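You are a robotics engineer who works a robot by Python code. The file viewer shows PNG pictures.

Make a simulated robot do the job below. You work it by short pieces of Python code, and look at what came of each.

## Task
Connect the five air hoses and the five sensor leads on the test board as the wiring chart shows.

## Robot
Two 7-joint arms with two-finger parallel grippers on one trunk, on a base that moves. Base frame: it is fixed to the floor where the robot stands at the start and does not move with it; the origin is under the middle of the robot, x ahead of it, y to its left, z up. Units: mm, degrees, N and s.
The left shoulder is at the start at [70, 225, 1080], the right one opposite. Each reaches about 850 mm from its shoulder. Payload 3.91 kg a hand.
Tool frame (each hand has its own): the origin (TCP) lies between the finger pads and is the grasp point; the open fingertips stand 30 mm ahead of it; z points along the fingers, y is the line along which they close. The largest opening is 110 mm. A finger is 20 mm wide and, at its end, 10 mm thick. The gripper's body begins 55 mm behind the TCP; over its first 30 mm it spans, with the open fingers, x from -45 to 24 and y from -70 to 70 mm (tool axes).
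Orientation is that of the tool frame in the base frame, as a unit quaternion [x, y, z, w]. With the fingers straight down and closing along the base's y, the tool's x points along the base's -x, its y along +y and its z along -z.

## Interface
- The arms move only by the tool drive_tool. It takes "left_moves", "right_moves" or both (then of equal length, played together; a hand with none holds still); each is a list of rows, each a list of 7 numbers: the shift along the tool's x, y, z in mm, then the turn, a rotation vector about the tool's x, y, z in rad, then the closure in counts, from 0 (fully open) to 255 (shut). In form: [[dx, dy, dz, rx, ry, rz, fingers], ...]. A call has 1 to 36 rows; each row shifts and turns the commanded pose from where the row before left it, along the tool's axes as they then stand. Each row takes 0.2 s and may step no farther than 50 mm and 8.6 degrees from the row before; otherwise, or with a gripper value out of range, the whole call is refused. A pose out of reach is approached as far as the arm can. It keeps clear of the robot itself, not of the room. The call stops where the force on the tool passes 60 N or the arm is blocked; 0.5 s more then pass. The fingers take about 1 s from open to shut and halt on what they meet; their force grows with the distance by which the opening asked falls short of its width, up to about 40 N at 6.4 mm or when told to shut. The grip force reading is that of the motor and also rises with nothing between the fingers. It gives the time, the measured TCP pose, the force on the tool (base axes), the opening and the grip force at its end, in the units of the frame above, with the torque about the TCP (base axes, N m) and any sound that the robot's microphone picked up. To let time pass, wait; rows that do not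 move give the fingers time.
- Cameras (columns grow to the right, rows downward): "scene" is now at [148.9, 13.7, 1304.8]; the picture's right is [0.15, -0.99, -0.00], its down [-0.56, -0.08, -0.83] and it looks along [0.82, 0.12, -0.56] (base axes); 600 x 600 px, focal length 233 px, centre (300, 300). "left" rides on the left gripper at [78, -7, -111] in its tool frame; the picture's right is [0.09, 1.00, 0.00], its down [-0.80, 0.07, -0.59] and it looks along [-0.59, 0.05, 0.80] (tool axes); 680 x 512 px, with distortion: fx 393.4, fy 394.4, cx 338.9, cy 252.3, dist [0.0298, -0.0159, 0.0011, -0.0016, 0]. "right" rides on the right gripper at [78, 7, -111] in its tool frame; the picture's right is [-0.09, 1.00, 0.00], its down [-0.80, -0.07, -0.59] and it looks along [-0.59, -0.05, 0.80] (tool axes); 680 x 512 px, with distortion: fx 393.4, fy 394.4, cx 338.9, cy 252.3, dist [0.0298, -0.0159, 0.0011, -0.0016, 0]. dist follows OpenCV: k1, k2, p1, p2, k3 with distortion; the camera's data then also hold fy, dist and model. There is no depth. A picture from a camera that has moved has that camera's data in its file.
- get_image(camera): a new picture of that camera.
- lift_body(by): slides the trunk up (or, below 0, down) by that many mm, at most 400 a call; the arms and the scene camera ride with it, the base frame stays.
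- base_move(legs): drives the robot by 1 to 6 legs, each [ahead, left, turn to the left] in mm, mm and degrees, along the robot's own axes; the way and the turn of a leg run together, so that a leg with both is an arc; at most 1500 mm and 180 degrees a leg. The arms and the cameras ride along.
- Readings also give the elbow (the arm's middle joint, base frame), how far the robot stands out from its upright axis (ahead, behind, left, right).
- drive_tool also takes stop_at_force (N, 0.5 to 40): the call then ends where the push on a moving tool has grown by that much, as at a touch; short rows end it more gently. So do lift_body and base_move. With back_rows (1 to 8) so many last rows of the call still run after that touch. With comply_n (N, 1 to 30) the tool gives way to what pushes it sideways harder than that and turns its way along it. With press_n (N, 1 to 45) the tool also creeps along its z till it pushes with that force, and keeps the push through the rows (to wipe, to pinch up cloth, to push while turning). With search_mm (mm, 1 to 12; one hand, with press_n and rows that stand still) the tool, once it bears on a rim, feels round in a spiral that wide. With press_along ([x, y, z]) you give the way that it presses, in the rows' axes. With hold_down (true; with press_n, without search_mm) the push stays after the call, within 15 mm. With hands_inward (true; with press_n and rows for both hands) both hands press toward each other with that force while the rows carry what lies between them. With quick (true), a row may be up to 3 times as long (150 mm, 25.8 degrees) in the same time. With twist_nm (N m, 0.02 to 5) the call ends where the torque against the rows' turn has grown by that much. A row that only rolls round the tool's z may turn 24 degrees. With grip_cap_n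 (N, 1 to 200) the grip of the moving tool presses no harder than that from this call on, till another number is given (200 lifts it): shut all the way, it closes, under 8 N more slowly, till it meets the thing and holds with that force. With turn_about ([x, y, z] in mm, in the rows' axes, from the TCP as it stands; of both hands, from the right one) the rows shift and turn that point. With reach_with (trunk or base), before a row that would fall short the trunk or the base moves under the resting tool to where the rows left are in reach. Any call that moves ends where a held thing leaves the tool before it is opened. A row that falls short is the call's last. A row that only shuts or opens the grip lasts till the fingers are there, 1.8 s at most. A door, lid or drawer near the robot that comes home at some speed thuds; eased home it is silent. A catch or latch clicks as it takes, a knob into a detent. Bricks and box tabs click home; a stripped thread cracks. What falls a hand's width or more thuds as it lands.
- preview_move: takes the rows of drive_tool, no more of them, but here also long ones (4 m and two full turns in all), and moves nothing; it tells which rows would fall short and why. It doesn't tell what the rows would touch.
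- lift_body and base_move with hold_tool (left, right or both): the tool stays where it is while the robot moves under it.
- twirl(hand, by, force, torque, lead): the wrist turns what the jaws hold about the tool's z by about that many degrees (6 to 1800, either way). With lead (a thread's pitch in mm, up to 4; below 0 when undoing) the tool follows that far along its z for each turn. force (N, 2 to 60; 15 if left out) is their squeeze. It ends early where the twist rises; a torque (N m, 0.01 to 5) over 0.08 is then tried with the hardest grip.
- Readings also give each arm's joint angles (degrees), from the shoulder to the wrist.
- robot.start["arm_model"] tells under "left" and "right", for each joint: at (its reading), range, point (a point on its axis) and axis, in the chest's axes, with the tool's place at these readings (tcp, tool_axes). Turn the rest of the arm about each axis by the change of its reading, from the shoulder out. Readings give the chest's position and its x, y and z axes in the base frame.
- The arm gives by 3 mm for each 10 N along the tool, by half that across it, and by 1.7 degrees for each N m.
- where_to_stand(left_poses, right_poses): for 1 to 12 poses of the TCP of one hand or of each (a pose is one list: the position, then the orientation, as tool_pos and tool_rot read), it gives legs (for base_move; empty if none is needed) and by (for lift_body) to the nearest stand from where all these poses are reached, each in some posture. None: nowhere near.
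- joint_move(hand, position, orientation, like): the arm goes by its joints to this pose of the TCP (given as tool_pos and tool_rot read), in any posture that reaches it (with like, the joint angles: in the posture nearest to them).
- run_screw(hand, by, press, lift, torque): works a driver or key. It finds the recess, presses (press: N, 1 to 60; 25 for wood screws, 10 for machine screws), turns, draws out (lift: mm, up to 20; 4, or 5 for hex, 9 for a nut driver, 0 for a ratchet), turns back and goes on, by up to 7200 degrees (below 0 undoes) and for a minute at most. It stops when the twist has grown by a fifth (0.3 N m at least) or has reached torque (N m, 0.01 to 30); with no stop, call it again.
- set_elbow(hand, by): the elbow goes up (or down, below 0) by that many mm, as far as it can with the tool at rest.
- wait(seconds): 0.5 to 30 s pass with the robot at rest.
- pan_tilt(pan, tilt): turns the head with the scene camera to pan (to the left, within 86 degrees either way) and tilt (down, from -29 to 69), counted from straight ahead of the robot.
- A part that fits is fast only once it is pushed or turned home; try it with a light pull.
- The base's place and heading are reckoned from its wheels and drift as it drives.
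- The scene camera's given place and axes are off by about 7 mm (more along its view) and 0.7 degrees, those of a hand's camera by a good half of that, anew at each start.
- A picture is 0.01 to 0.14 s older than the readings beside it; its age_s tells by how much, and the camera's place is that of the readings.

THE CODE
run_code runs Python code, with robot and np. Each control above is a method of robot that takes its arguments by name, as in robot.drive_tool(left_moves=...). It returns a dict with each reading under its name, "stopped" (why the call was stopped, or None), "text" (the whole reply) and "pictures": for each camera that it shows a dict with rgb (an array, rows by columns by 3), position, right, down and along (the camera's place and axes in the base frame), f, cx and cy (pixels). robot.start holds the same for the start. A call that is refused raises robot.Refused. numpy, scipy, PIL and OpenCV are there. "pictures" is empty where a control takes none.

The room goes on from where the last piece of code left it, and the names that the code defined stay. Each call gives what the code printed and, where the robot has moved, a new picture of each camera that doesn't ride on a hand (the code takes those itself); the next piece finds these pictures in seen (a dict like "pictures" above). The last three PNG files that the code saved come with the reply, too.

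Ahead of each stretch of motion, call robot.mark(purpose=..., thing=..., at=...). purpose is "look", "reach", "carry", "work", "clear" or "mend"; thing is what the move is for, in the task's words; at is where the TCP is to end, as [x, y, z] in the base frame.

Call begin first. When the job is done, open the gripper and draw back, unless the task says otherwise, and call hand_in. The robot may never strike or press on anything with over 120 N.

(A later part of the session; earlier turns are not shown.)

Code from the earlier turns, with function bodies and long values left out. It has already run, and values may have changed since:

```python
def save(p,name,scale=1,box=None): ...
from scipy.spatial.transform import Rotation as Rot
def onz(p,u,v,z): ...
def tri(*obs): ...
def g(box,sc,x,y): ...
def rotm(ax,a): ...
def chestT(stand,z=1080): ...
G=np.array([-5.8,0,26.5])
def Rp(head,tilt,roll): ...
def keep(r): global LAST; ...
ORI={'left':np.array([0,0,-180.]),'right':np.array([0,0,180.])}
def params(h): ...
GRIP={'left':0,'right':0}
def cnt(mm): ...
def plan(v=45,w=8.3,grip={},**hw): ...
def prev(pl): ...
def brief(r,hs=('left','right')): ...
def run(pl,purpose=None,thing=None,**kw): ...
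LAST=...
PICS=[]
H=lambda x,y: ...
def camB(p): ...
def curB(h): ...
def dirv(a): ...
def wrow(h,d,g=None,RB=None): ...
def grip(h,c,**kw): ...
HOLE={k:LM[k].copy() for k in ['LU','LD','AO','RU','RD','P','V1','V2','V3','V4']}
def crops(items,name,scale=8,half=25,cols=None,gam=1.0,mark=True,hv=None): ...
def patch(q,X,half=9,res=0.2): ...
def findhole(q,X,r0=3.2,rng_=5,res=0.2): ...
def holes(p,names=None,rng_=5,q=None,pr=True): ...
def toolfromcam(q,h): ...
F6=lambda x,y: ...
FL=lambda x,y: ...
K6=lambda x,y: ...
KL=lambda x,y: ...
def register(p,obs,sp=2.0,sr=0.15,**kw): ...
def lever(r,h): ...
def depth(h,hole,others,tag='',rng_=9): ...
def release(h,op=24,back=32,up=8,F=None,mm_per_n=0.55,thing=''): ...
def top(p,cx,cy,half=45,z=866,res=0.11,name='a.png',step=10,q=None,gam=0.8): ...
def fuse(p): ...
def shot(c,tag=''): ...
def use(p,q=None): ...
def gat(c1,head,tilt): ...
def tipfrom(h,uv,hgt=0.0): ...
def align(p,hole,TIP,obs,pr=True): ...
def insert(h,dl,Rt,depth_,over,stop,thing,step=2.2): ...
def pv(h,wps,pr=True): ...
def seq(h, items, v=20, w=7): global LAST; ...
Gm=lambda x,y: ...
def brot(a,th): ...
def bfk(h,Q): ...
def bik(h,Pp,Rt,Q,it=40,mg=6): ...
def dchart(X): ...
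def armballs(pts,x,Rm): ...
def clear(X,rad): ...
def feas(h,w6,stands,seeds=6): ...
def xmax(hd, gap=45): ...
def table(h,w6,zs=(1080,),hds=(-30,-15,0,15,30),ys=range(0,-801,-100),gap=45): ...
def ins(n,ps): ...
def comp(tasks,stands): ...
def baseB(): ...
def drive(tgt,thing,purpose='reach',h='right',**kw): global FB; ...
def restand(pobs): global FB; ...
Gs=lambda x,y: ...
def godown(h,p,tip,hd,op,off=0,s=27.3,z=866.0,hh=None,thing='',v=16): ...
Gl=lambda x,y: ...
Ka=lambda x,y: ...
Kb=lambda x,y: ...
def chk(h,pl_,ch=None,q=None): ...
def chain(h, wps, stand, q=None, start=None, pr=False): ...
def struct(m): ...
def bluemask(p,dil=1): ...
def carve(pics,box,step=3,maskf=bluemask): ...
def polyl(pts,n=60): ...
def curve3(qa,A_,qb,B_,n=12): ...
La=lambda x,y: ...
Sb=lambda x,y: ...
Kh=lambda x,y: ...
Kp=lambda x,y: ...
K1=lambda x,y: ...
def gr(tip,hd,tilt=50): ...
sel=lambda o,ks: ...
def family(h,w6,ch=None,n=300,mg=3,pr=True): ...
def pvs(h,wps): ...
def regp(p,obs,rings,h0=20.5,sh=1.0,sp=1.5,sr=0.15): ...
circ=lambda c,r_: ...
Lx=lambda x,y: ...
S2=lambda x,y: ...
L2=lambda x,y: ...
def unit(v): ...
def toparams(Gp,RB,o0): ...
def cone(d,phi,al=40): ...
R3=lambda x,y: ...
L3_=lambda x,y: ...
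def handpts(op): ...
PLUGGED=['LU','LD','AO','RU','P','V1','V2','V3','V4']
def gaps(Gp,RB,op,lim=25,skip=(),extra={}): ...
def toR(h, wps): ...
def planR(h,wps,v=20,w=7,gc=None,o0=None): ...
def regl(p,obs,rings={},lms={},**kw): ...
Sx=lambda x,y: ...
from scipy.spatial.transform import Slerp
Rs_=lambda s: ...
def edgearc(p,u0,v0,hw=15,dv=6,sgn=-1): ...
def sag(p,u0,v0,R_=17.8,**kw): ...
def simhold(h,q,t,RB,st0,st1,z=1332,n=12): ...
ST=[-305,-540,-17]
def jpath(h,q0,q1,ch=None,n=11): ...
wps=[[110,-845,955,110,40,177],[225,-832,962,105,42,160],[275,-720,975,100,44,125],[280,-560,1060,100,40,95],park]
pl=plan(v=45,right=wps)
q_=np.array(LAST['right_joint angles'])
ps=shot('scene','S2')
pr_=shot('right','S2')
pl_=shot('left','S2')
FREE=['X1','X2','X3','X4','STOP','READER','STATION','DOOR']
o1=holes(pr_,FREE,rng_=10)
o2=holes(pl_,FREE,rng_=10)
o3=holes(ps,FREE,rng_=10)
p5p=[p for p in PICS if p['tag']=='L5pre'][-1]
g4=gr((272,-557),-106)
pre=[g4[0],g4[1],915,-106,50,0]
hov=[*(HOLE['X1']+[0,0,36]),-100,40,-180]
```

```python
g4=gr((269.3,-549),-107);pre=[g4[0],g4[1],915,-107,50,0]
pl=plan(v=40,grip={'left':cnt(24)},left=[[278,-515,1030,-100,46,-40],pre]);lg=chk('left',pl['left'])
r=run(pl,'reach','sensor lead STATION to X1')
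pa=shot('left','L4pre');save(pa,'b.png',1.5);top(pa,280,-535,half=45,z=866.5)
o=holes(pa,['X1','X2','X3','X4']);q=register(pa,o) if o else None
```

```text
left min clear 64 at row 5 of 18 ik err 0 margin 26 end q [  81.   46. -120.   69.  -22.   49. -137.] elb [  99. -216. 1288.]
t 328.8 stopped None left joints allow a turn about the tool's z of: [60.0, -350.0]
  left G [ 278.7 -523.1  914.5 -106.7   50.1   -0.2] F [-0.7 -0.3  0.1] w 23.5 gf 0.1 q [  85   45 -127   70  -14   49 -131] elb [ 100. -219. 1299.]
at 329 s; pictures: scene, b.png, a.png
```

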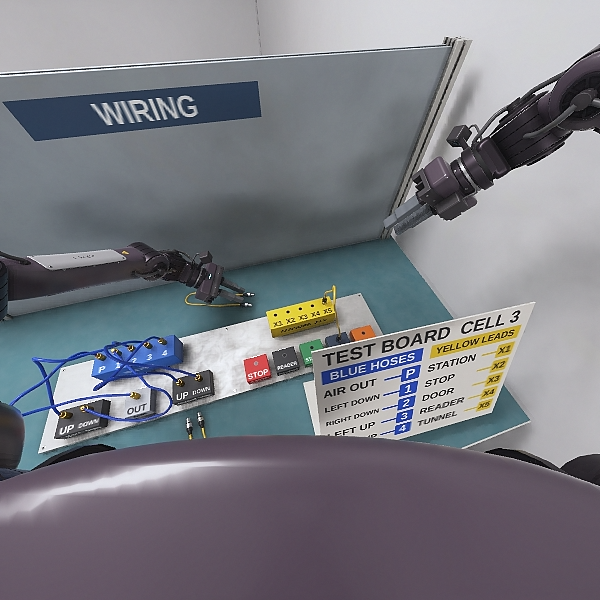

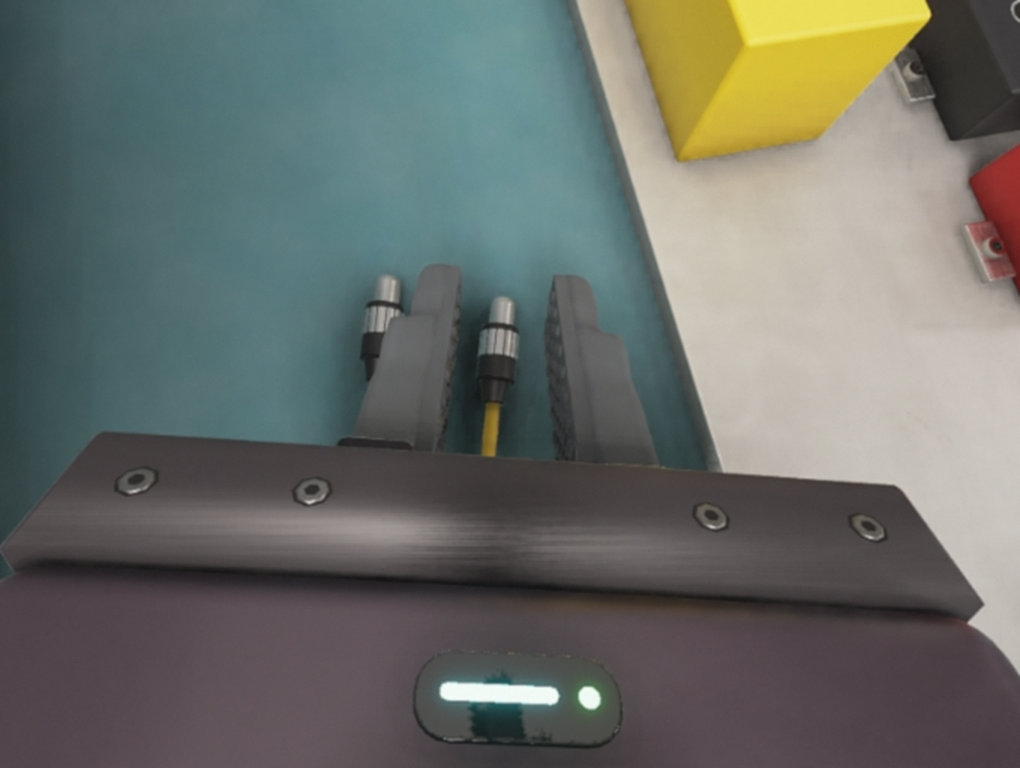

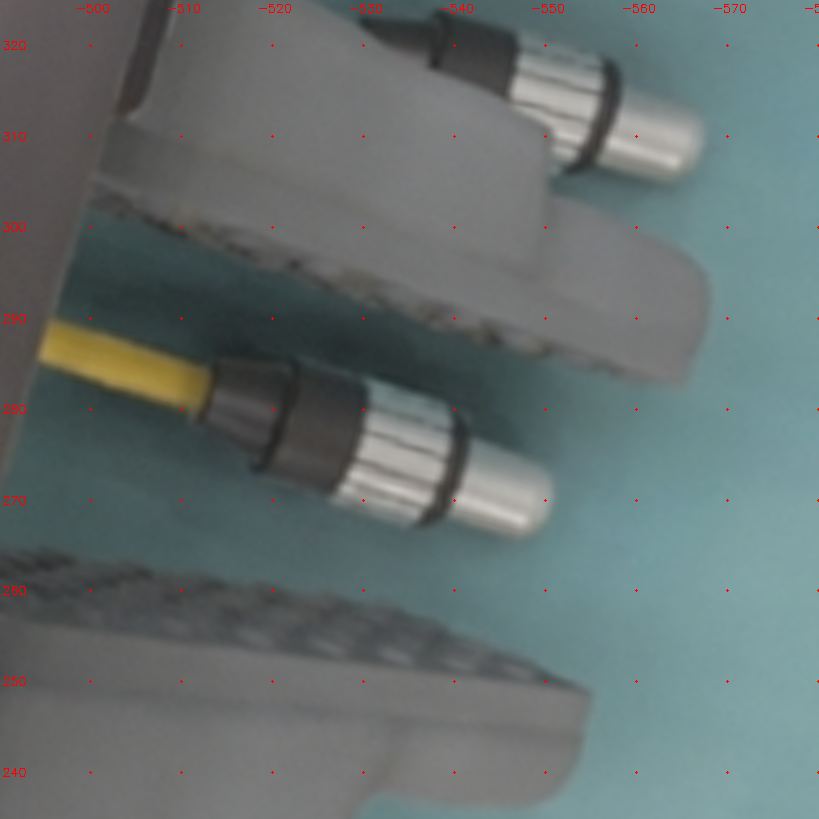

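```python
pb=godown('left',pa,(269.8,-550.6),-107.5,24,z=866,thing='sensor lead STATION to X1')
```

```text
t 330.3 stopped None left joints allow a turn about the tool's z of: [60.0, -360.0]
  left G [ 278.6 -524.2  867.3 -107.4   50.2    0.3] F [ 0.  -0.4 -0.2] w 23.5 gf 0.1 q [  77   41 -126   61  -10   51 -132] elb [ 104. -241. 1265.]
at 330 s; pictures: scene, a.png
```

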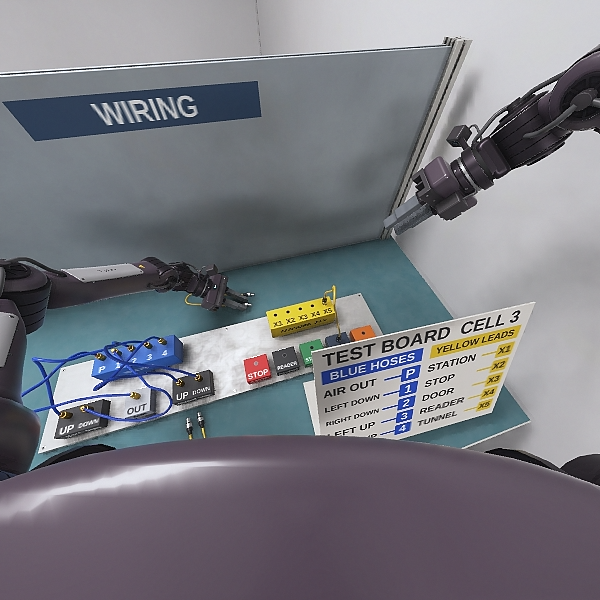

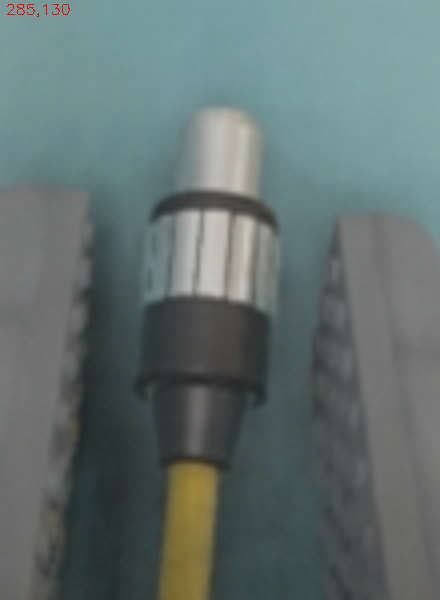

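```python
r=keep(robot.drive_tool(left_moves=[wrow('left',[0,0,-1.2]),[0,0,0,0,0,0,255]]));GRIP['left']=255;brief(r,['left']);zg=params('left')[2]
pcL=shot('left','L4grip');crops([(pcL,(340,205))],'c.png',6,35,gam=0.7,mark=False,hv=62)
wps=[[278,-515,912,-107,50,-3],[262,-455,995,-104,46,-70],[215,-480,1010,-101,41,-150]]
hov=[*(HOLE['X1']+[0,0,36]),-100,40,-180];wps2=[[180,-575,990,-100,40,-178],hov]
pl=plan(v=30,left=wps+wps2);prev(pl);lg=chk('left',pl['left'])
print([gaps(t+Rm@G,Rm,13,lim=20) for t,Rm in zip(pl['left']['ts'],pl['left']['Rs'].as_matrix())])
```

```text
t 331.1 stopped None left joints allow a turn about the tool's z of: [60.0, -360.0]
  left G [ 278.6 -522.8  865.9 -107.4   50.2    0.2] F [-0.7  0.5 -0.4] w 12.0 gf 40.9 q [  77   40 -126   61  -10   52 -132] elb [ 101. -238. 1264.]
27 rows; every row is in reach
left min clear 64 at row 12 of 28 ik err 0 margin 22 end q [ 66.  54. -85. 102. -47.   8.  51.] elb [  69. -179. 1252.]
['f+1/table 0 f-1/table 0', 'f-1/table 15 f+1/table 15', '', '', '', '', '', '', '', '', '', '', '', '', '', '', '', '', '', '', '', '', '', '', '', '', '', '']
at 331 s; pictures: scene, c.png
```

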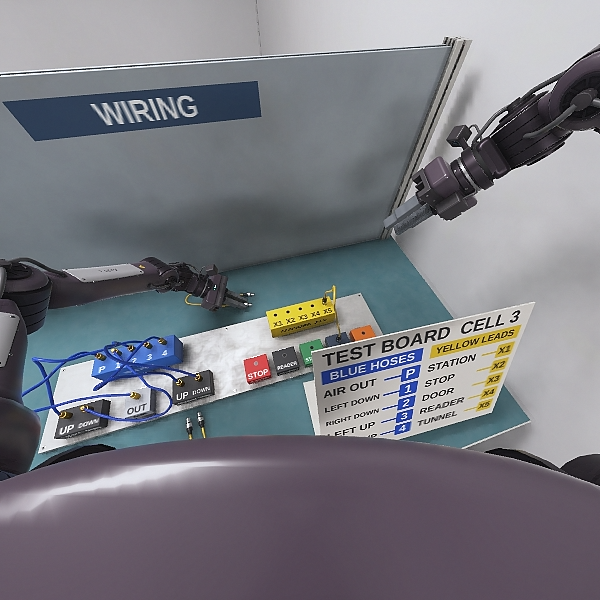

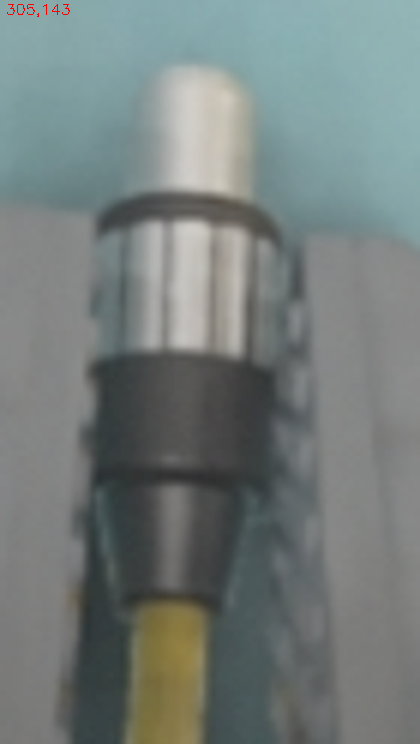

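```python
pl=plan(v=30,left=wps);r=run(pl,'carry','sensor lead STATION to X1')
ps=shot('scene','c');save(ps,'a.png',4,box=(130,230,380,420));pr_=shot('right','c');save(pr_,'b.png',2,box=(100,0,600,260))
```

```text
t 335.7 stopped None left joints allow a turn about the tool's z of: [190.0, -160.0]
  left G [ 213.5 -481.8 1009.  -101.1   40.7 -149.8] F [ 0.4  1.3 -0.3] w 11.9 gf 40.2 q [  87   70 -103  101  -48   28   12] elb [  27. -116. 1314.]
at 336 s; pictures: scene, a.png, b.png
```

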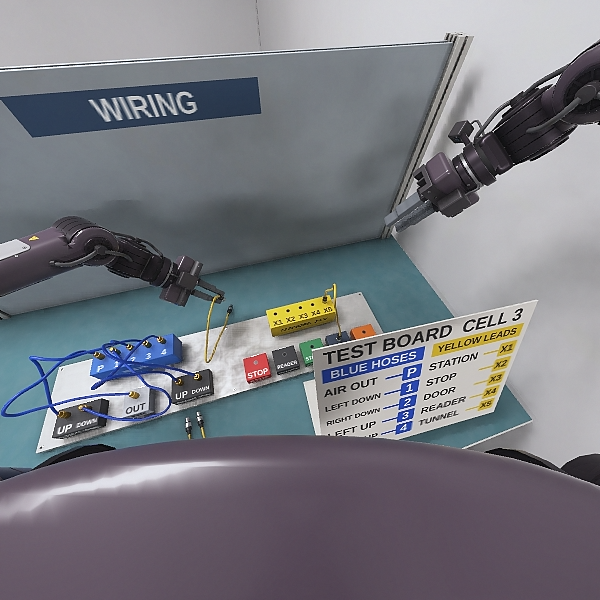

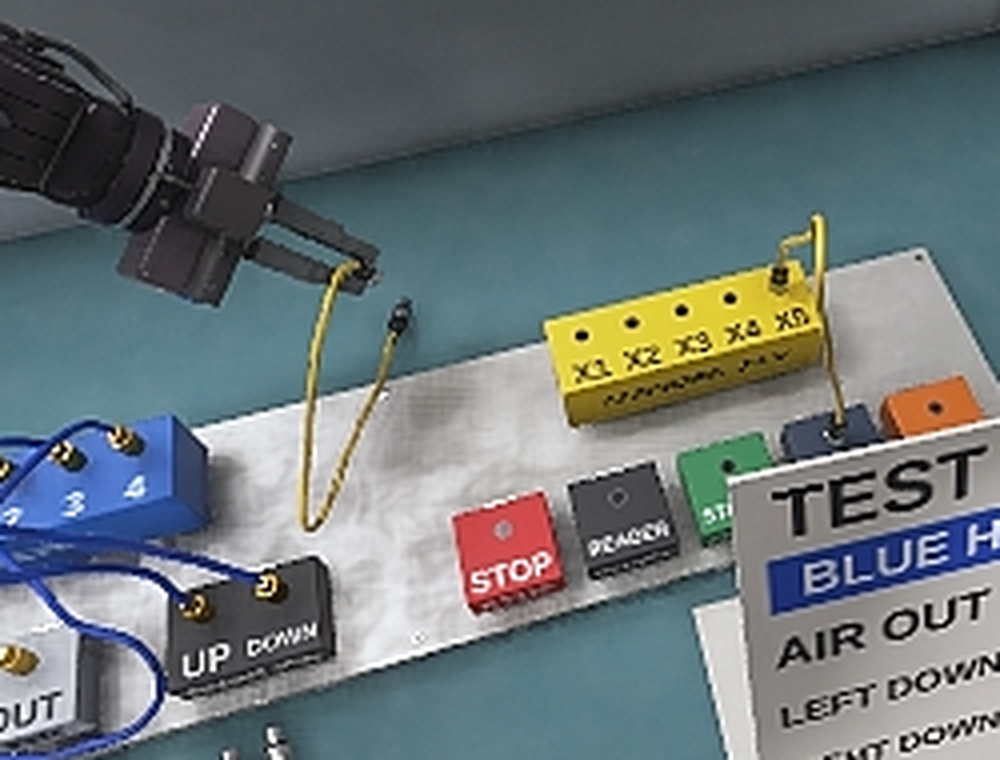

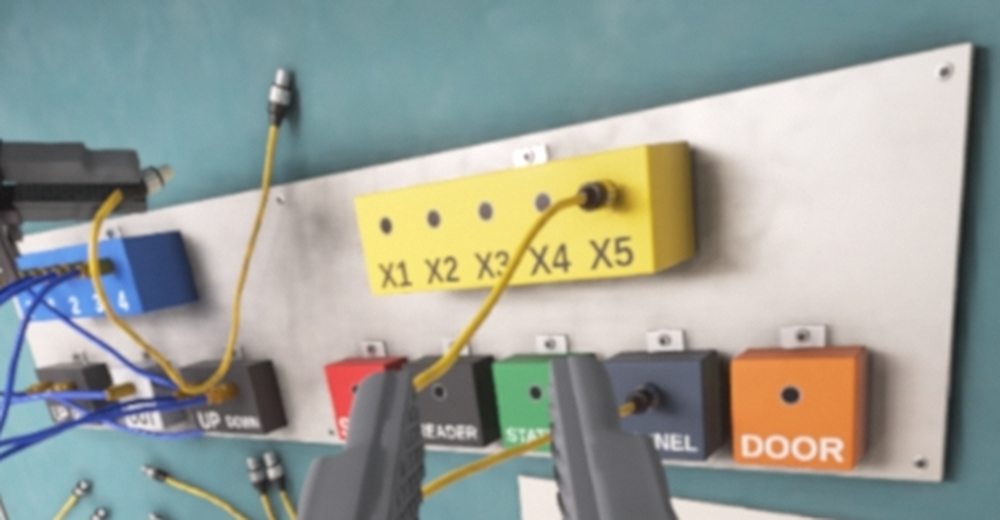

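```python
pl=plan(v=26,left=wps2);r=run(pl,'carry','sensor lead STATION to X1')
pa=shot('left','hovX1');save(pa,'b.png',1.5);pr_=shot('right','c');save(pr_,'a.png',2,box=(100,0,600,260))
o=holes(pa,FREE);crops([(pa,(340,185))],'c.png',6,35,gam=0.7,mark=False,hv=70)
```

```text
t 338.1 stopped None left joints allow a turn about the tool's z of: [240.0, -120.0]
  left G [ 171.9 -611.3  969.1 -100.6   40.  -180.4] F [0.  0.6 0.2] w 11.9 gf 39.9 q [  77   54 -100  104  -39   12   55] elb [  76. -181. 1287.]
X1 [-0.3 -1.5] 0.30 0.74 | X2 [-1.9 -4.8] 0.39 0.33 | X3 [4.8 2. ] 0.09 0.24 | X4 [-4.7 -3.1] 0.21 0.26 | READER [-0.8 -1.1] 0.60 0.81 | STATION [-0.8 -1.2] 0.40 0.80 | DOOR [-0.7 -0.8] 0.08 0.66 |
at 338 s; pictures: scene, b.png, a.png, c.png
```

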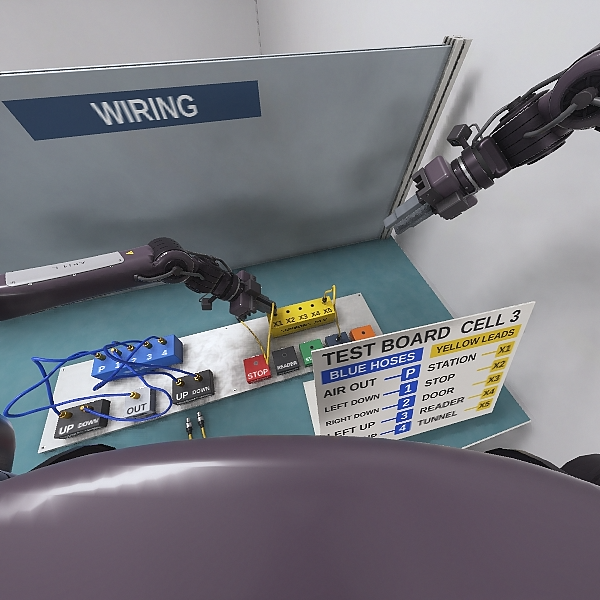

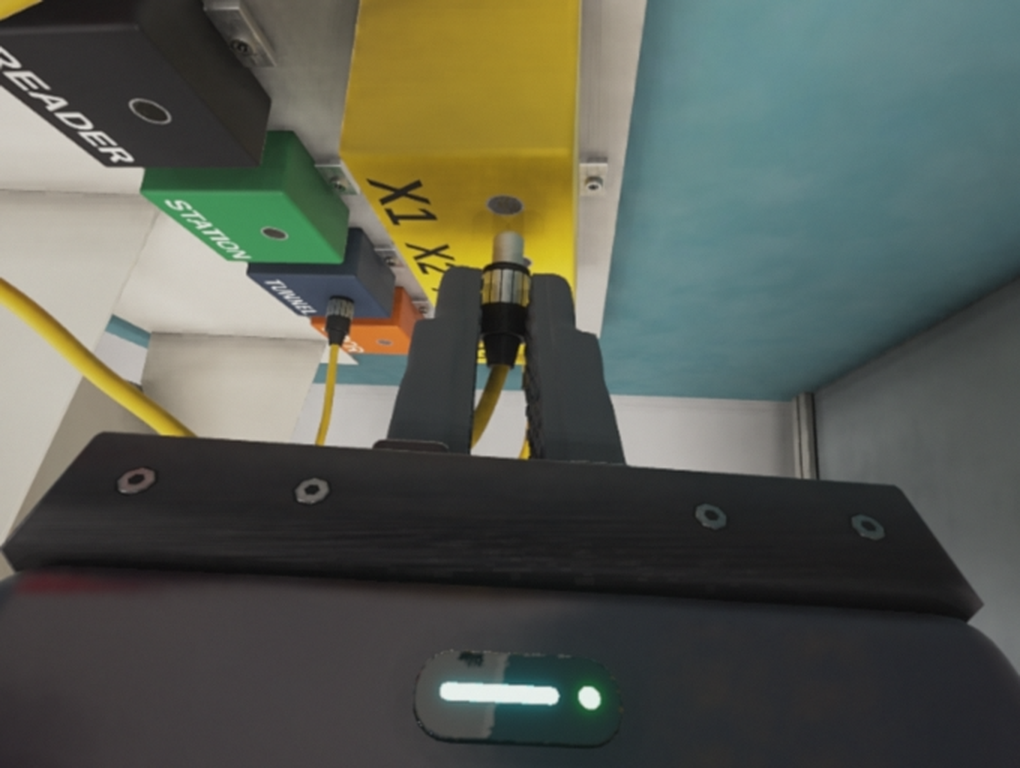

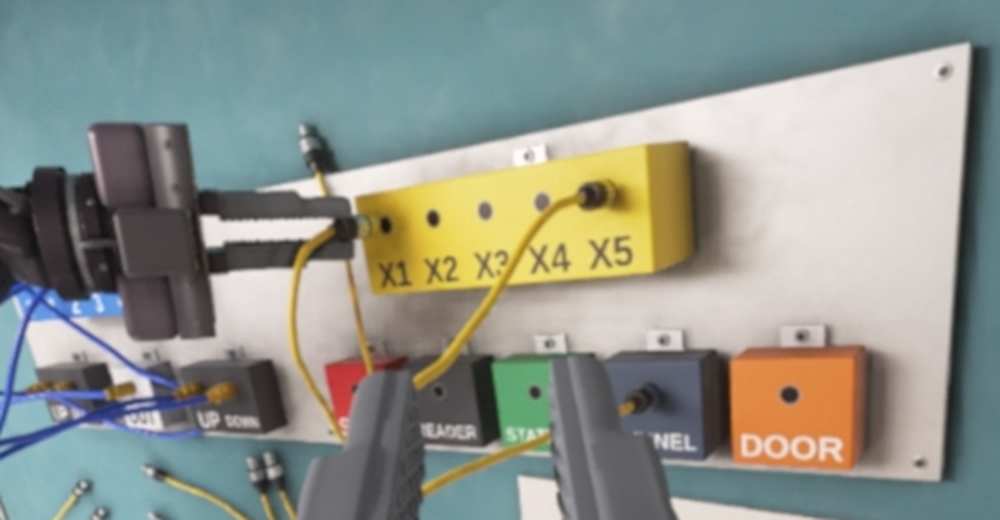

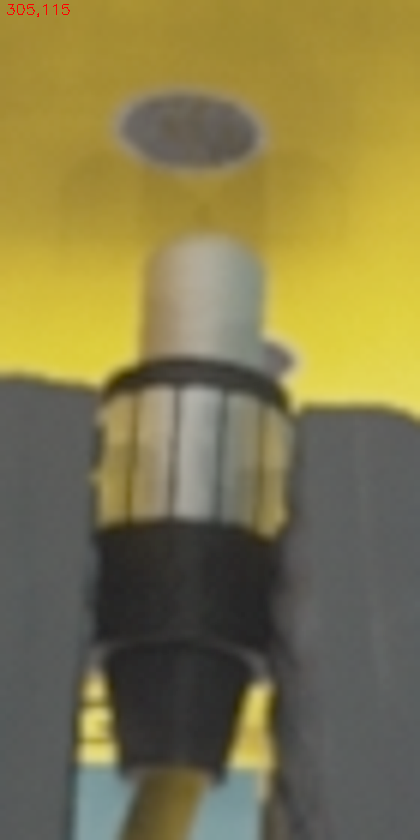

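```python
TIP,s_=tipfrom('left',(339.0,153.2),-0.2);print(TIP,s_)
dl,t,Rt=align(pa,'X1',TIP,sel(o,['X1','READER','STATION']))
r=insert('left',dl,Rt,12,10.5,22,'sensor lead STATION to X1',step=2.6)
pa=shot('left','inX1');crops([(pa,(340,185))],'c.png',6,35,gam=0.7,mark=False,hv=70)
```

```text
[12.74  0.2  48.9 ] 29.077469258867296
reg shift [ 0.05  0.58 -0.57] [ 0.02 -0.05  0.02] res [-0.  -0.1 -0.  -0.1  0.1  0.2]
delta [-1.71 -0.25 -8.13] axis [-0.  0. -1.]
t 340.8 stopped None left joints allow a turn about the tool's z of: [240.0, -130.0] heard: snap
  left G [ 170.5 -613.3  946.3 -100.1   41.  -179.8] F [-1.1  3.4 15.8] w 12.0 gf 39.9 q [  74   53 -100  101  -36   12   53] elb [  80. -185. 1274.]
at 341 s; pictures: scene, c.png
```

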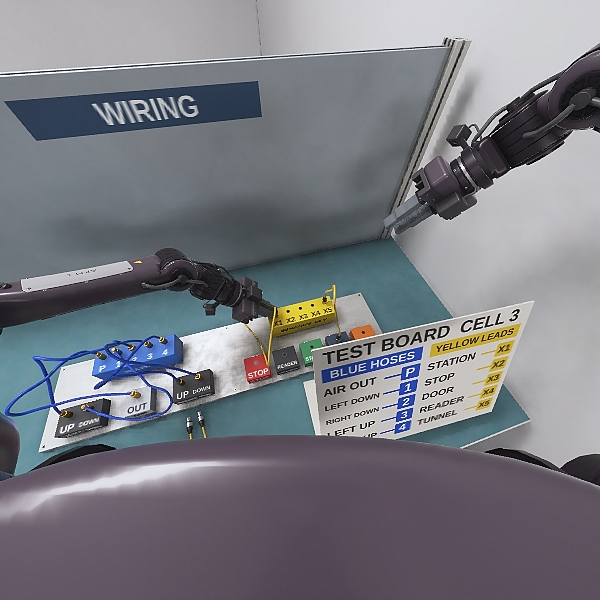

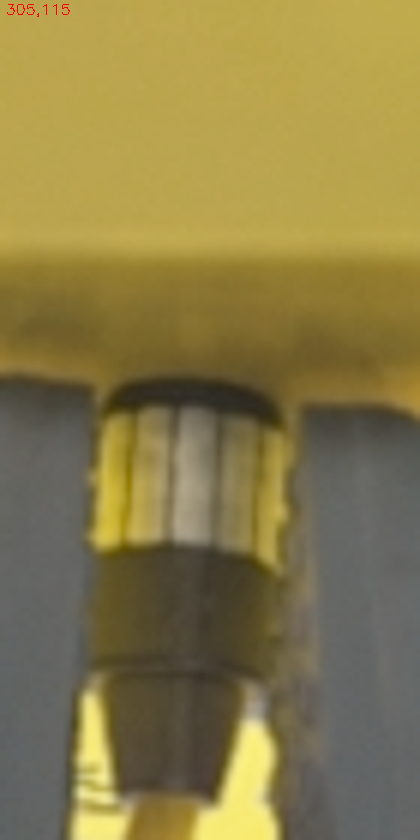

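```python
PLUGGED.append('X1');FREE.remove('X1')
r=release('left',op=24,back=40,up=14,thing='sensor lead STATION to X1')
pa=shot('left','relX1');save(pa,'b.png',1.5);pr_=shot('right','relX1');ps=shot('scene','relX1')
save(pr_,'a.png',3,box=(160,20,460,280));save(ps,'c.png',6,box=(180,270,330,400))
```

```text
t 342.6 stopped None left joints allow a turn about the tool's z of: [240.0, -130.0]
  left G [ 176.5 -574.1  962.  -100.1   40.1 -180.1] F [-0.1  0.   0.7] w 24.0 gf 0.0 q [  76   59 -100  104  -40   14   51] elb [  60. -155. 1287.]
at 343 s; pictures: scene, b.png, a.png, c.png
```

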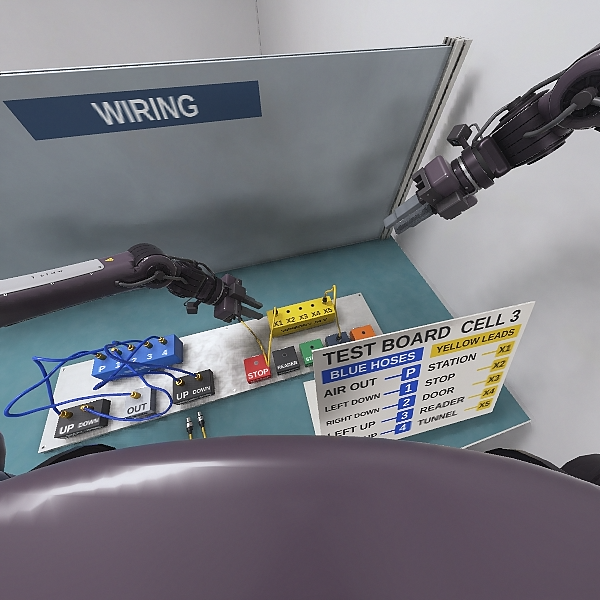

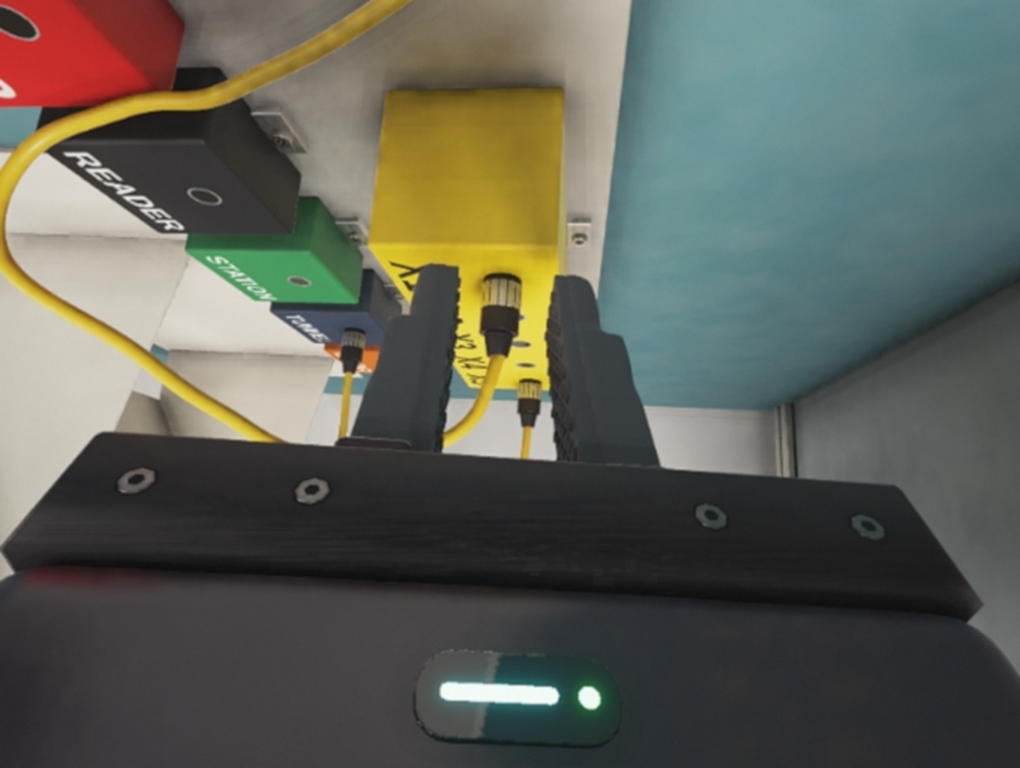

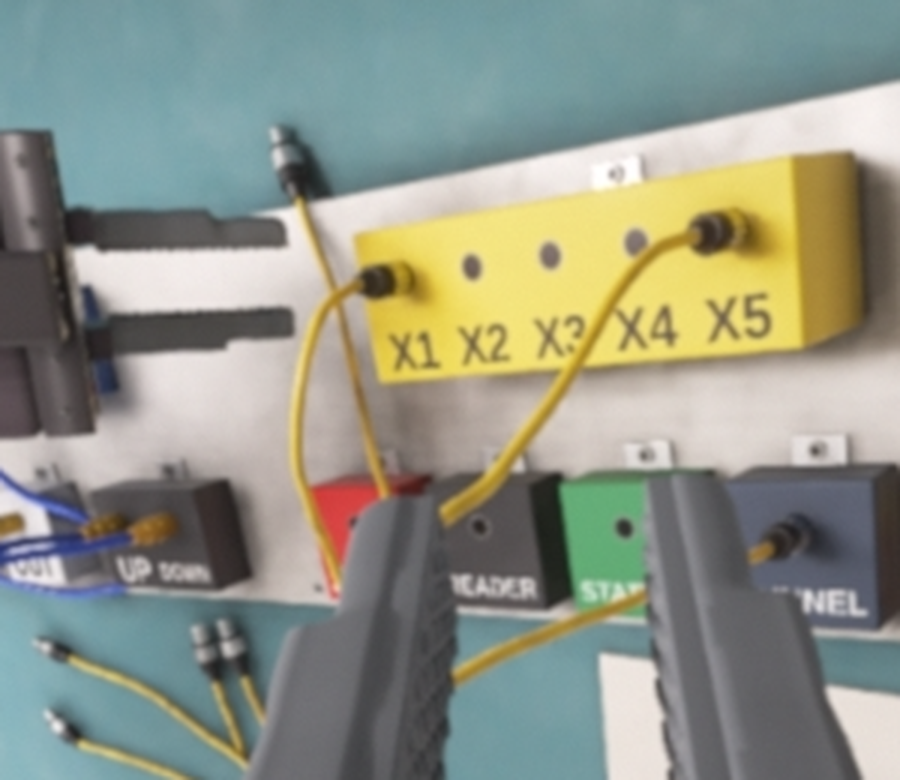

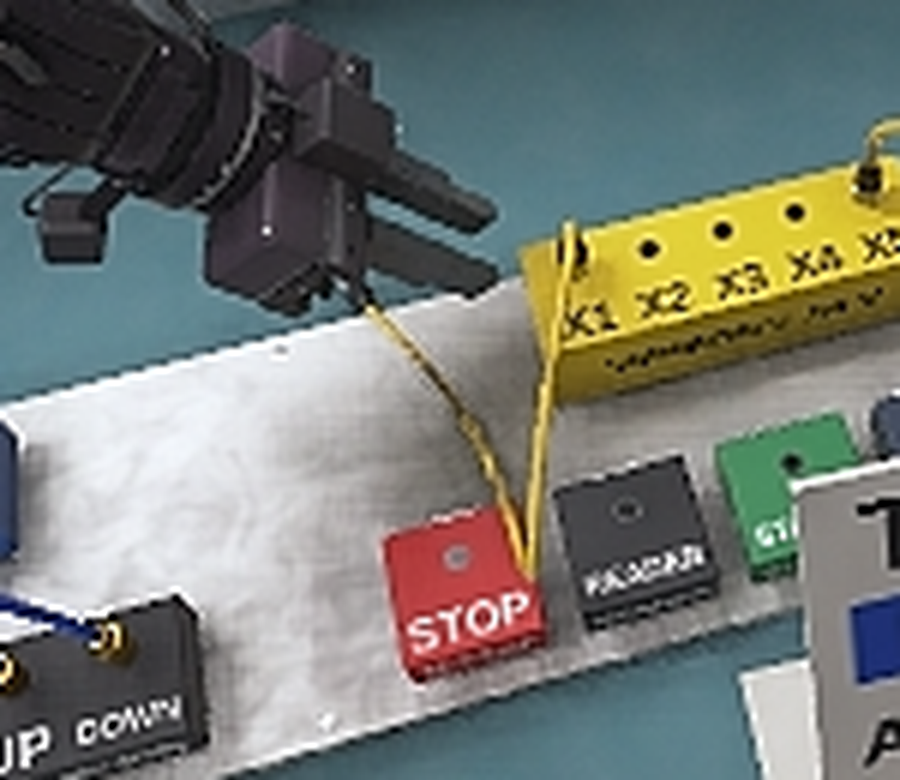

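```python
qr=camB(pr_);qs=camB(ps);Rx=lambda x,y:g((160,20),3,x,y);Sx=lambda x,y:g((180,270),6,x,y)
T=onz(qr,*Rx(277,127),864.5);Bo,e=tri((qr,*Rx(299,198)),(qs,*Sx(368,305)));print(T,Bo,e,np.linalg.norm(T-Bo))
d=unit(T-Bo);hd=np.degrees(np.arctan2(d[1],d[0]));sl=np.degrees(np.arcsin(-d[2]));Gp=T-27.5*d;print(hd,sl,Gp)
for tl in (30,38,45):
    for dh in (0,-8,-15): print(tl,dh,gaps(Gp,Rp(hd+dh,tl,0),22,lim=20))
family('left',[*Gp,hd-5,36,0],n=150);
```

```text
[ 246.01 -491.72  864.5 ] [ 213.17 -506.12  875.44] [1.3, 1.3] 37.48776548012378
23.689142402301137 16.962997365695212 [ 221.92 -502.29  872.52]
30 0 body/yel -8 f-1/board -0 body/plugX1 3 f+1/table 7 f-1/table 7 f+1/board 10
30 -8 body/yel -2 f-1/board 3 f+1/table 7 f-1/table 7 f+1/board 9 body/plugX1 15
30 -15 f-1/board 5 body/yel 5 f+1/table 7 f-1/table 7 f+1/board 8
38 0 body/yel -11 f-1/board 0 body/plugX1 3 f+1/table 7 f-1/table 7 f+1/board 9
38 -8 body/yel -6 f-1/board 3 f+1/table 7 f-1/table 7 f+1/board 8 body/plugX1 15
38 -15 body/yel 3 f-1/board 4 f+1/board 6 f+1/table 7 f-1/table 7
45 0 body/yel -17 f-1/board 0 body/plugX1 3 f+1/table 7 f-1/table 7 f+1/board 9
45 -8 body/yel -8 f-1/board 3 f+1/board 7 f+1/table 7 f-1/table 7 body/plugX1 15
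45 -15 body/yel 2 f-1/board 3 f+1/board 5 f+1/table 7 f-1/table 7
   [  97.    9. -144.   99.  -58.  -31.   39.] elb [ 126. -399. 1349.] clear 92
   [  88.   20. -130.   98.  -67.  -40.   29.] elb [ 130. -346. 1307.] clear 103
   [  16.   23.  -58.   96.   74.  -79. -161.] elb [ -57. -273. 1062.] clear 53
   [  78.   27. -115.   97.  -73.  -49.   21.] elb [ 122. -309. 1264.] clear 103
   [  67.   31. -100.   96.  -77.  -57.   13.] elb [ 104. -282. 1223.] clear 103
   [  19.   32.  -62.  101.   46.  -84. -129.] elb [ -38. -233. 1085.] clear 92
   [ 36.  34. -61.  96. -75. -78. -15.] elb [  30. -248. 1128.] clear 103
   [ 55.  34. -85.  95. -80. -66.   5.] elb [  80. -265. 1184.] clear 103
   [ 29.  34. -54.  99. -63. -82. -32.] elb [   5. -237. 1112.] clear 103
   [  18.   35.  -60.  103.   32.  -84. -116.] elb [ -36. -223. 1091.] clear 103
   [ 24.  35. -51. 101. -46. -84. -49.] elb [ -12. -225. 1105.] clear 103
   [ 21.  36. -52. 103. -30. -84. -64.] elb [ -23. -217. 1102.] clear 103
   [ 18.  36. -57. 104.   9. -85. -96.] elb [ -34. -213. 1097.] clear 103
   [ 19.  37. -53. 104. -12. -85. -79.] elb [ -30. -213. 1100.] clear 103
   [ -4. -18. -15.  98.  68. -42. 155.] elb [-199. -440. 1048.] clear 27
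   [  2.   1. -32.  96.  77. -58. 169.] elb [-145. -359. 1032.] clear 30
at 343 s; pictures: none, as the robot has not moved
```

```python
t0,R0=curB('left');Rf=Rp(9,30,0);sl=Slerp([0,1],Rot.from_matrix(np.array([R0,Rf])))
W=[([200,-520,965],sl(0.4).as_matrix()),([221,-497,915],Rf)]
pl=planR('left',W,v=26,w=8,gc=cnt(26),o0=[9,30,0]);prev(pl);lg=chk('left',pl['left'])
print([gaps(t+Rm@G,Rm,24,lim=20) for t,Rm in zip(pl['left']['ts'],pl['left']['Rs'].as_matrix())])
r=run(pl,'reach','sensor lead STATION to X1')
pb=shot('left','L4b');save(pb,'b.png',1.5);top(pb,230,-500,half=45,z=869);pr_=shot('right','L4b');save(pr_,'c.png',3,box=(160,20,460,280))
```

```text
14 rows; every row is in reach
left min clear 133 at row 14 of 15 ik err 0 margin 17 end q [  86.   37. -116.  107.  -67.  -41.    6.] elb [ 118. -261. 1306.]
['', '', '', '', '', '', '', '', '', '', '', '', '', '', '']
t 345.9 stopped None left joints allow a turn about the tool's z of: [190.0, -180.0]
  left G [ 223.1 -496.6  915.7    9.7   29.8    0.5] F [-0.1  0.3  0.2] w 26.2 gf 0.0 q [  93   34 -123  109  -64  -37   10] elb [ 120. -273. 1331.]
at 346 s; pictures: scene, b.png, a.png, c.png
```

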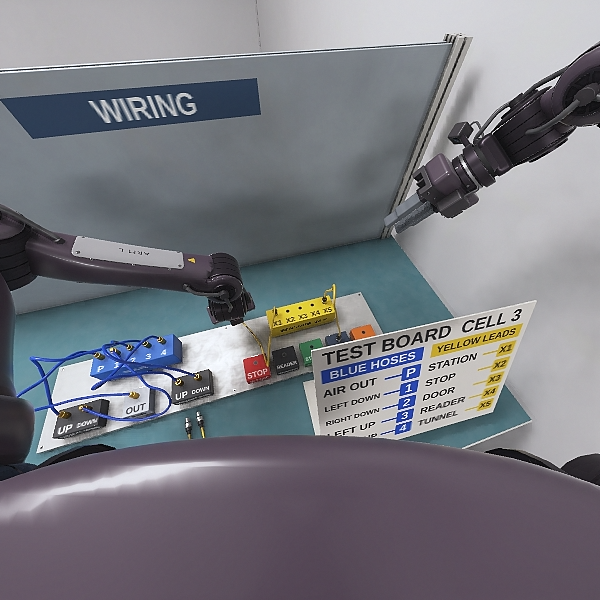

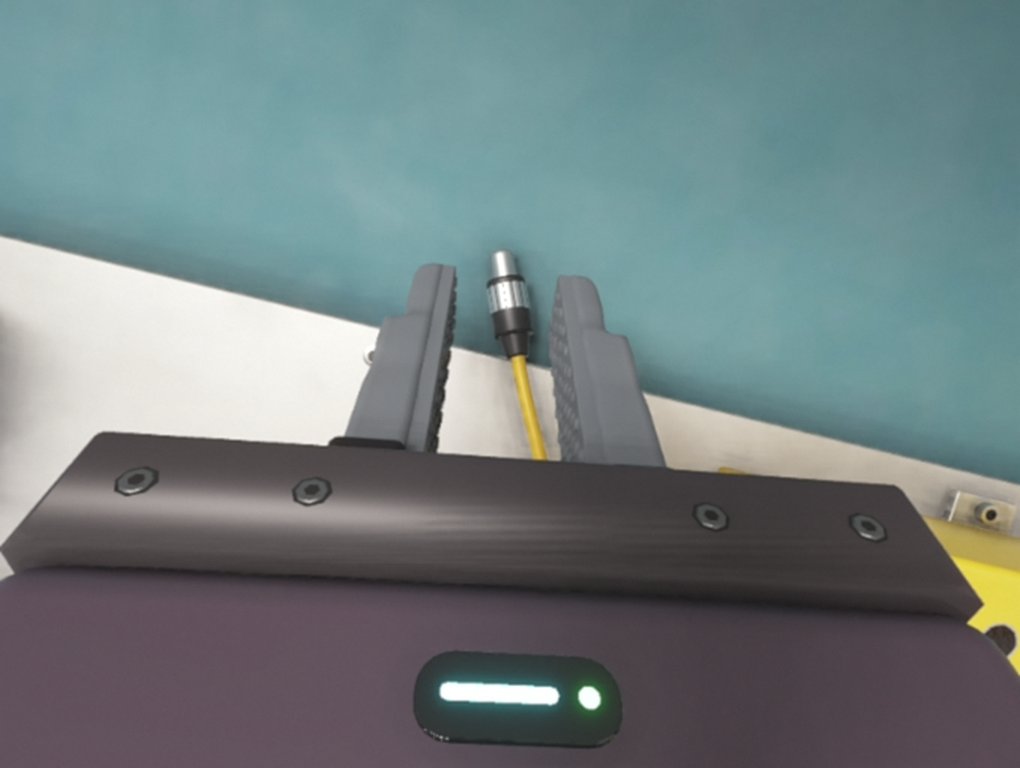

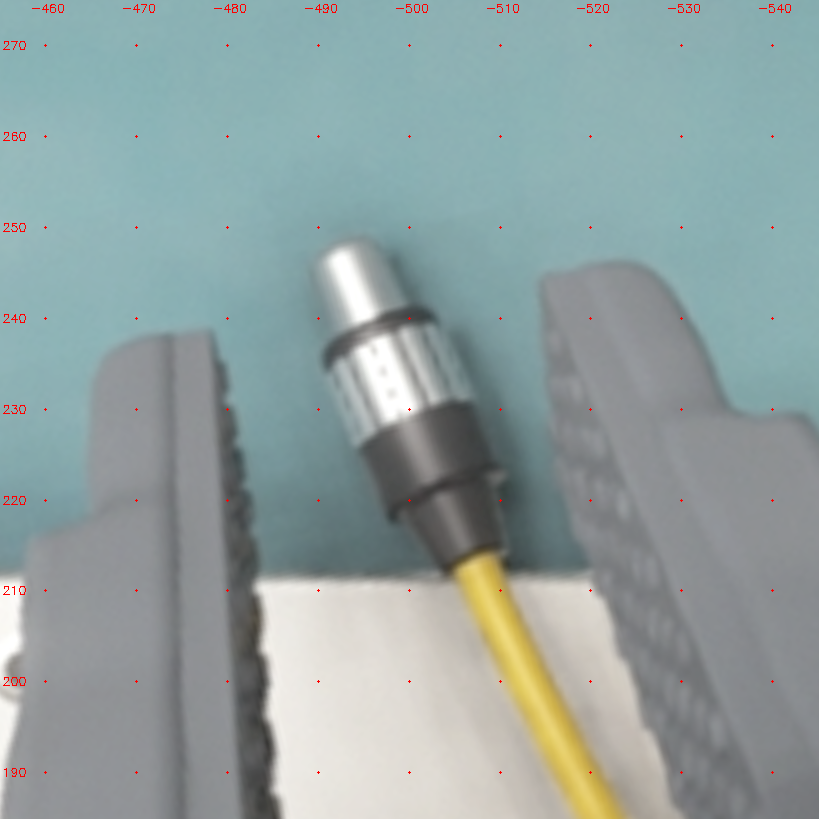

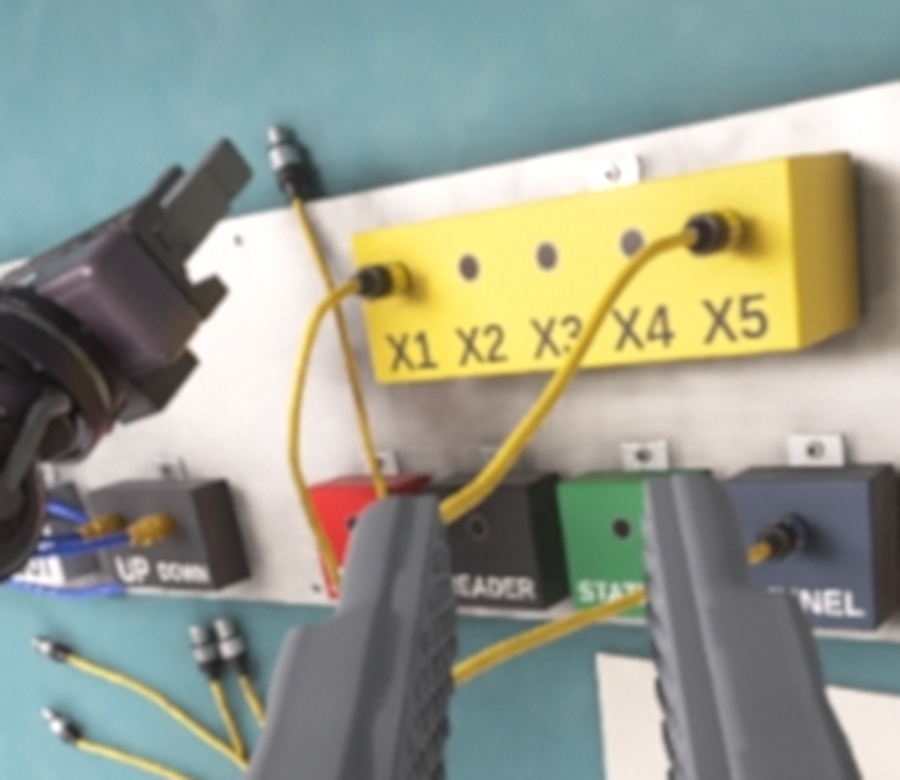

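```python
ql=camB(pb);qr=register(pr_,holes(pr_,['X2','X3','READER','STATION','DOOR'],pr=False))
T,e1=tri((ql,*H(499.5,252)),(qr,*Rx(275,127)));Bo,e2=tri((ql,*H(517,357)),(qr,*Rx(297,197)));d=unit(T-Bo)
print(T,e1,Bo,e2,np.linalg.norm(T-Bo),np.degrees(np.arctan2(d[1],d[0])),np.degrees(np.arcsin(-d[2])))
print(onz(ql,*H(499.5,252),864.8),onz(ql,*H(517,357),876))
T=onz(ql,*H(499.5,252),864.8);Bo=onz(ql,*H(517,357),876);d=unit(T-Bo)
for dh in (-6,-10,-14):
  for phi in (0,-8,-14):
    d2=rotm([0,0,1],np.radians(dh))@d;RB=cone(d2,phi,42);Gp=T-27*d+3*dirv(105);print(dh,phi,toparams(Gp,RB,[9,30,0]).round(1),gaps(Gp,RB,25,lim=14))
```

```text
reg shift [ 0.61 -0.07 -0.76] [-0.02  0.01 -0.05] res [ 0.1  0.1  0.1 -0.2 -0.1 -0.  -0.   0.1 -0.1 -0. ]
[ 247.78 -492.06  862.92] [0.3, 0.3] [ 213.72 -506.66  872.75] [0.4, 0.4] 38.33623080619156 23.216719971801734 14.860879886176088
[ 247.89 -492.07  864.8 ] [ 213.56 -506.38  876.  ]
-6 0 [ 223.3 -499.1  872.6   16.6   31.2   -0. ] body/yel 0 f-1/board 3 f+1/table 7 f-1/table 7 f+1/board 10
-6 -8 [ 223.3 -499.1  872.6    6.5   31.9  -14.6] f-1/board 2 f-1/table 5 body/yel 5 f+1/table 9 f+1/board 11
-6 -14 [ 223.3 -499.1  872.6   -0.5   33.3  -25. ] f-1/board -1 f-1/table 3 f+1/table 10 body/yel 11 f+1/board 12
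-10 0 [ 223.3 -499.1  872.6   12.6   31.2   -0. ] body/yel 4 f-1/board 5 f+1/table 7 f-1/table 7 f+1/board 9
-10 -8 [ 223.3 -499.1  872.6    2.5   31.9  -14.6] f-1/board 2 f-1/table 5 body/yel 9 f+1/table 9 f+1/board 11
-10 -14 [ 223.3 -499.1  872.6   -4.5   33.3  -25. ] f-1/board -1 f-1/table 3 f+1/table 10 f+1/board 12
-14 0 [ 223.3 -499.1  872.6    8.6   31.2    0. ] f-1/board 5 f+1/table 7 f-1/table 7 body/yel 8 f+1/board 9
-14 -8 [ 223.3 -499.1  872.6   -1.5   31.9  -14.6] f-1/board 2 f-1/table 5 f+1/table 9 f+1/board 10 body/yel 13
-14 -14 [ 223.3 -499.1  872.6   -8.5   33.3  -25. ] f-1/board 0 f-1/table 3 f+1/table 10 f+1/board 11
at 346 s; pictures: none, as the robot has not moved
```

```python
d2=rotm([0,0,1],np.radians(-12))@d;RB=cone(d2,-4,41);Gp=T-26.5*d+2*dirv(105)-[0,0,0.8];print(gaps(Gp,RB,25,lim=14))
use(pb);pl=planR('left',[(Gp+[0,0,18],RB),(Gp,RB)],v=9,gc=cnt(25),o0=[6,32,-6])
r=run(pl,'reach','sensor lead STATION to X1',stop_at_force=8)
p1=shot('left','low');crops([(p1,(340,205)),(pcL,(340,205))],'a.png',4,50,gam=0.8,mark=False,hv=75)
```

```text
f-1/board 2 f-1/table 5 body/yel 7 f+1/table 7 f+1/board 10
t 348.9 stopped None left joints allow a turn about the tool's z of: [190.0, -360.0]
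  left G [ 222.  -498.4  870.5    5.8   32.5   -6.9] F [-0.5 -0.5  0.5] w 25.2 gf 0.1 q [  87   34 -126  105  -55  -44    9] elb [ 120. -278. 1298.]
at 349 s; pictures: scene, a.png
```

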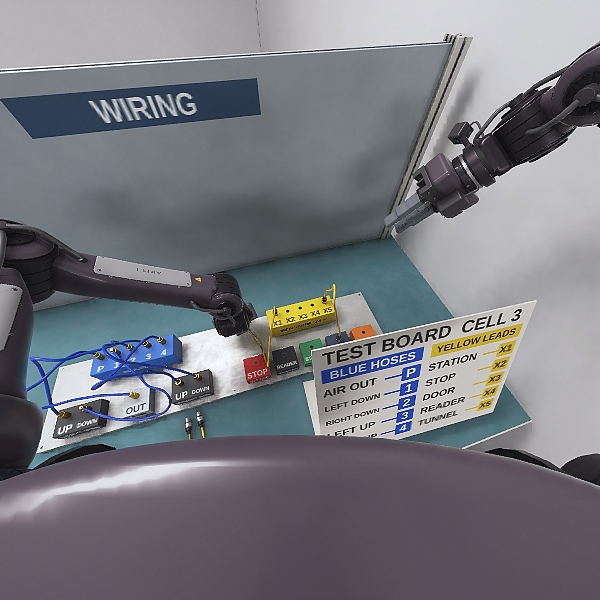

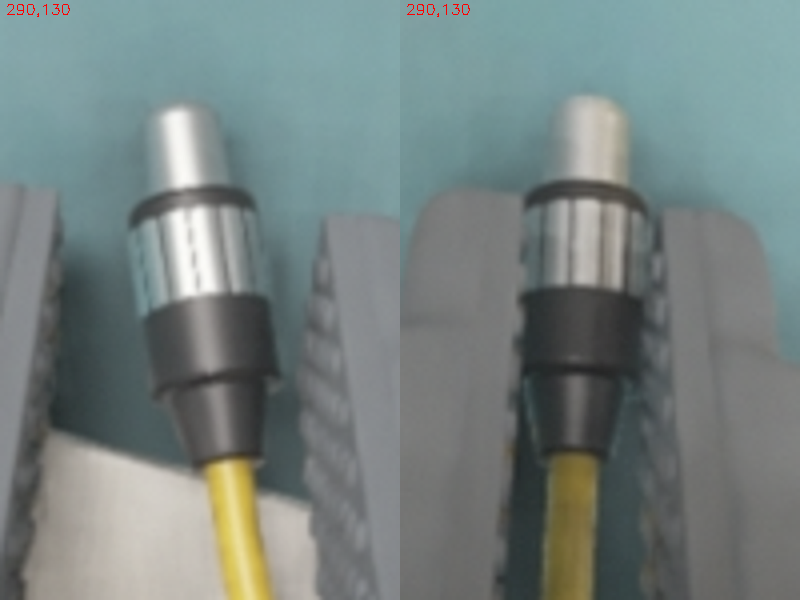

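```python
r=grip('left',255);p2=shot('left','grip');crops([(p2,(340,205)),(pcL,(340,205))],'c.png',6,35,gam=0.7,mark=False,hv=62)
print(sag(pcL,336,202,R_=17,hw=13),'|',sag(pcL,336.5,180,R_=17,sgn=1,dv=4,hw=12))
Rf=Rp(-100,40,-180);t0,R0=curB('left');sl=Slerp([0,1],Rot.from_matrix(np.array([R0,Rf])));Rs_=lambda s:sl(s).as_matrix()
hovG=HOLE['STATION']+[0,0,37]
W=[([221,-497,905],Rs_(0.05)),([185,-505,975],Rs_(0.55)),([110,-555,1005],Rs_(0.97))];W2=[([62,-650,985],Rf),(hovG,Rf)]
pl=planR('left',W+W2,v=28,w=8,o0=[-100,40,-180]);prev(pl);lg=chk('left',pl['left'])
print([gaps(t+Rm@G,Rm,13,lim=16) for t,Rm in zip(pl['left']['ts'],pl['left']['Rs'].as_matrix())])
```

```text
t 349.6 stopped None left joints allow a turn about the tool's z of: [190.0, -360.0]
  left G [ 222.2 -497.7  871.7    5.2   32.7   -7.5] F [0.1 0.2 1.5] w 12.6 gf 39.9 q [  87   34 -126  105  -54  -45    9] elb [ 119. -274. 1301.]
centre v 206.5 slope 0.072 angle 19.6 rms 0.12 | centre v 187.1 slope 0.069 angle 26.8 rms 0.17
20 rows; every row is in reach
left min clear 15 at row 20 of 21 ik err 0 margin 20 end q [ 64.  44. -95. 113. -37. -10.  61.] elb [  84. -221. 1226.]
['f-1/board 3 f-1/table 5 f+1/board 7 f+1/table 7 body/yel 10', 'f-1/board 9 body/yel 13 f+1/board 14', '', '', '', '', '', '', '', '', '', '', '', '', '', '', '', '', '', 'body/chart 15', 'body/chart 14']
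at 350 s; pictures: scene, c.png
```

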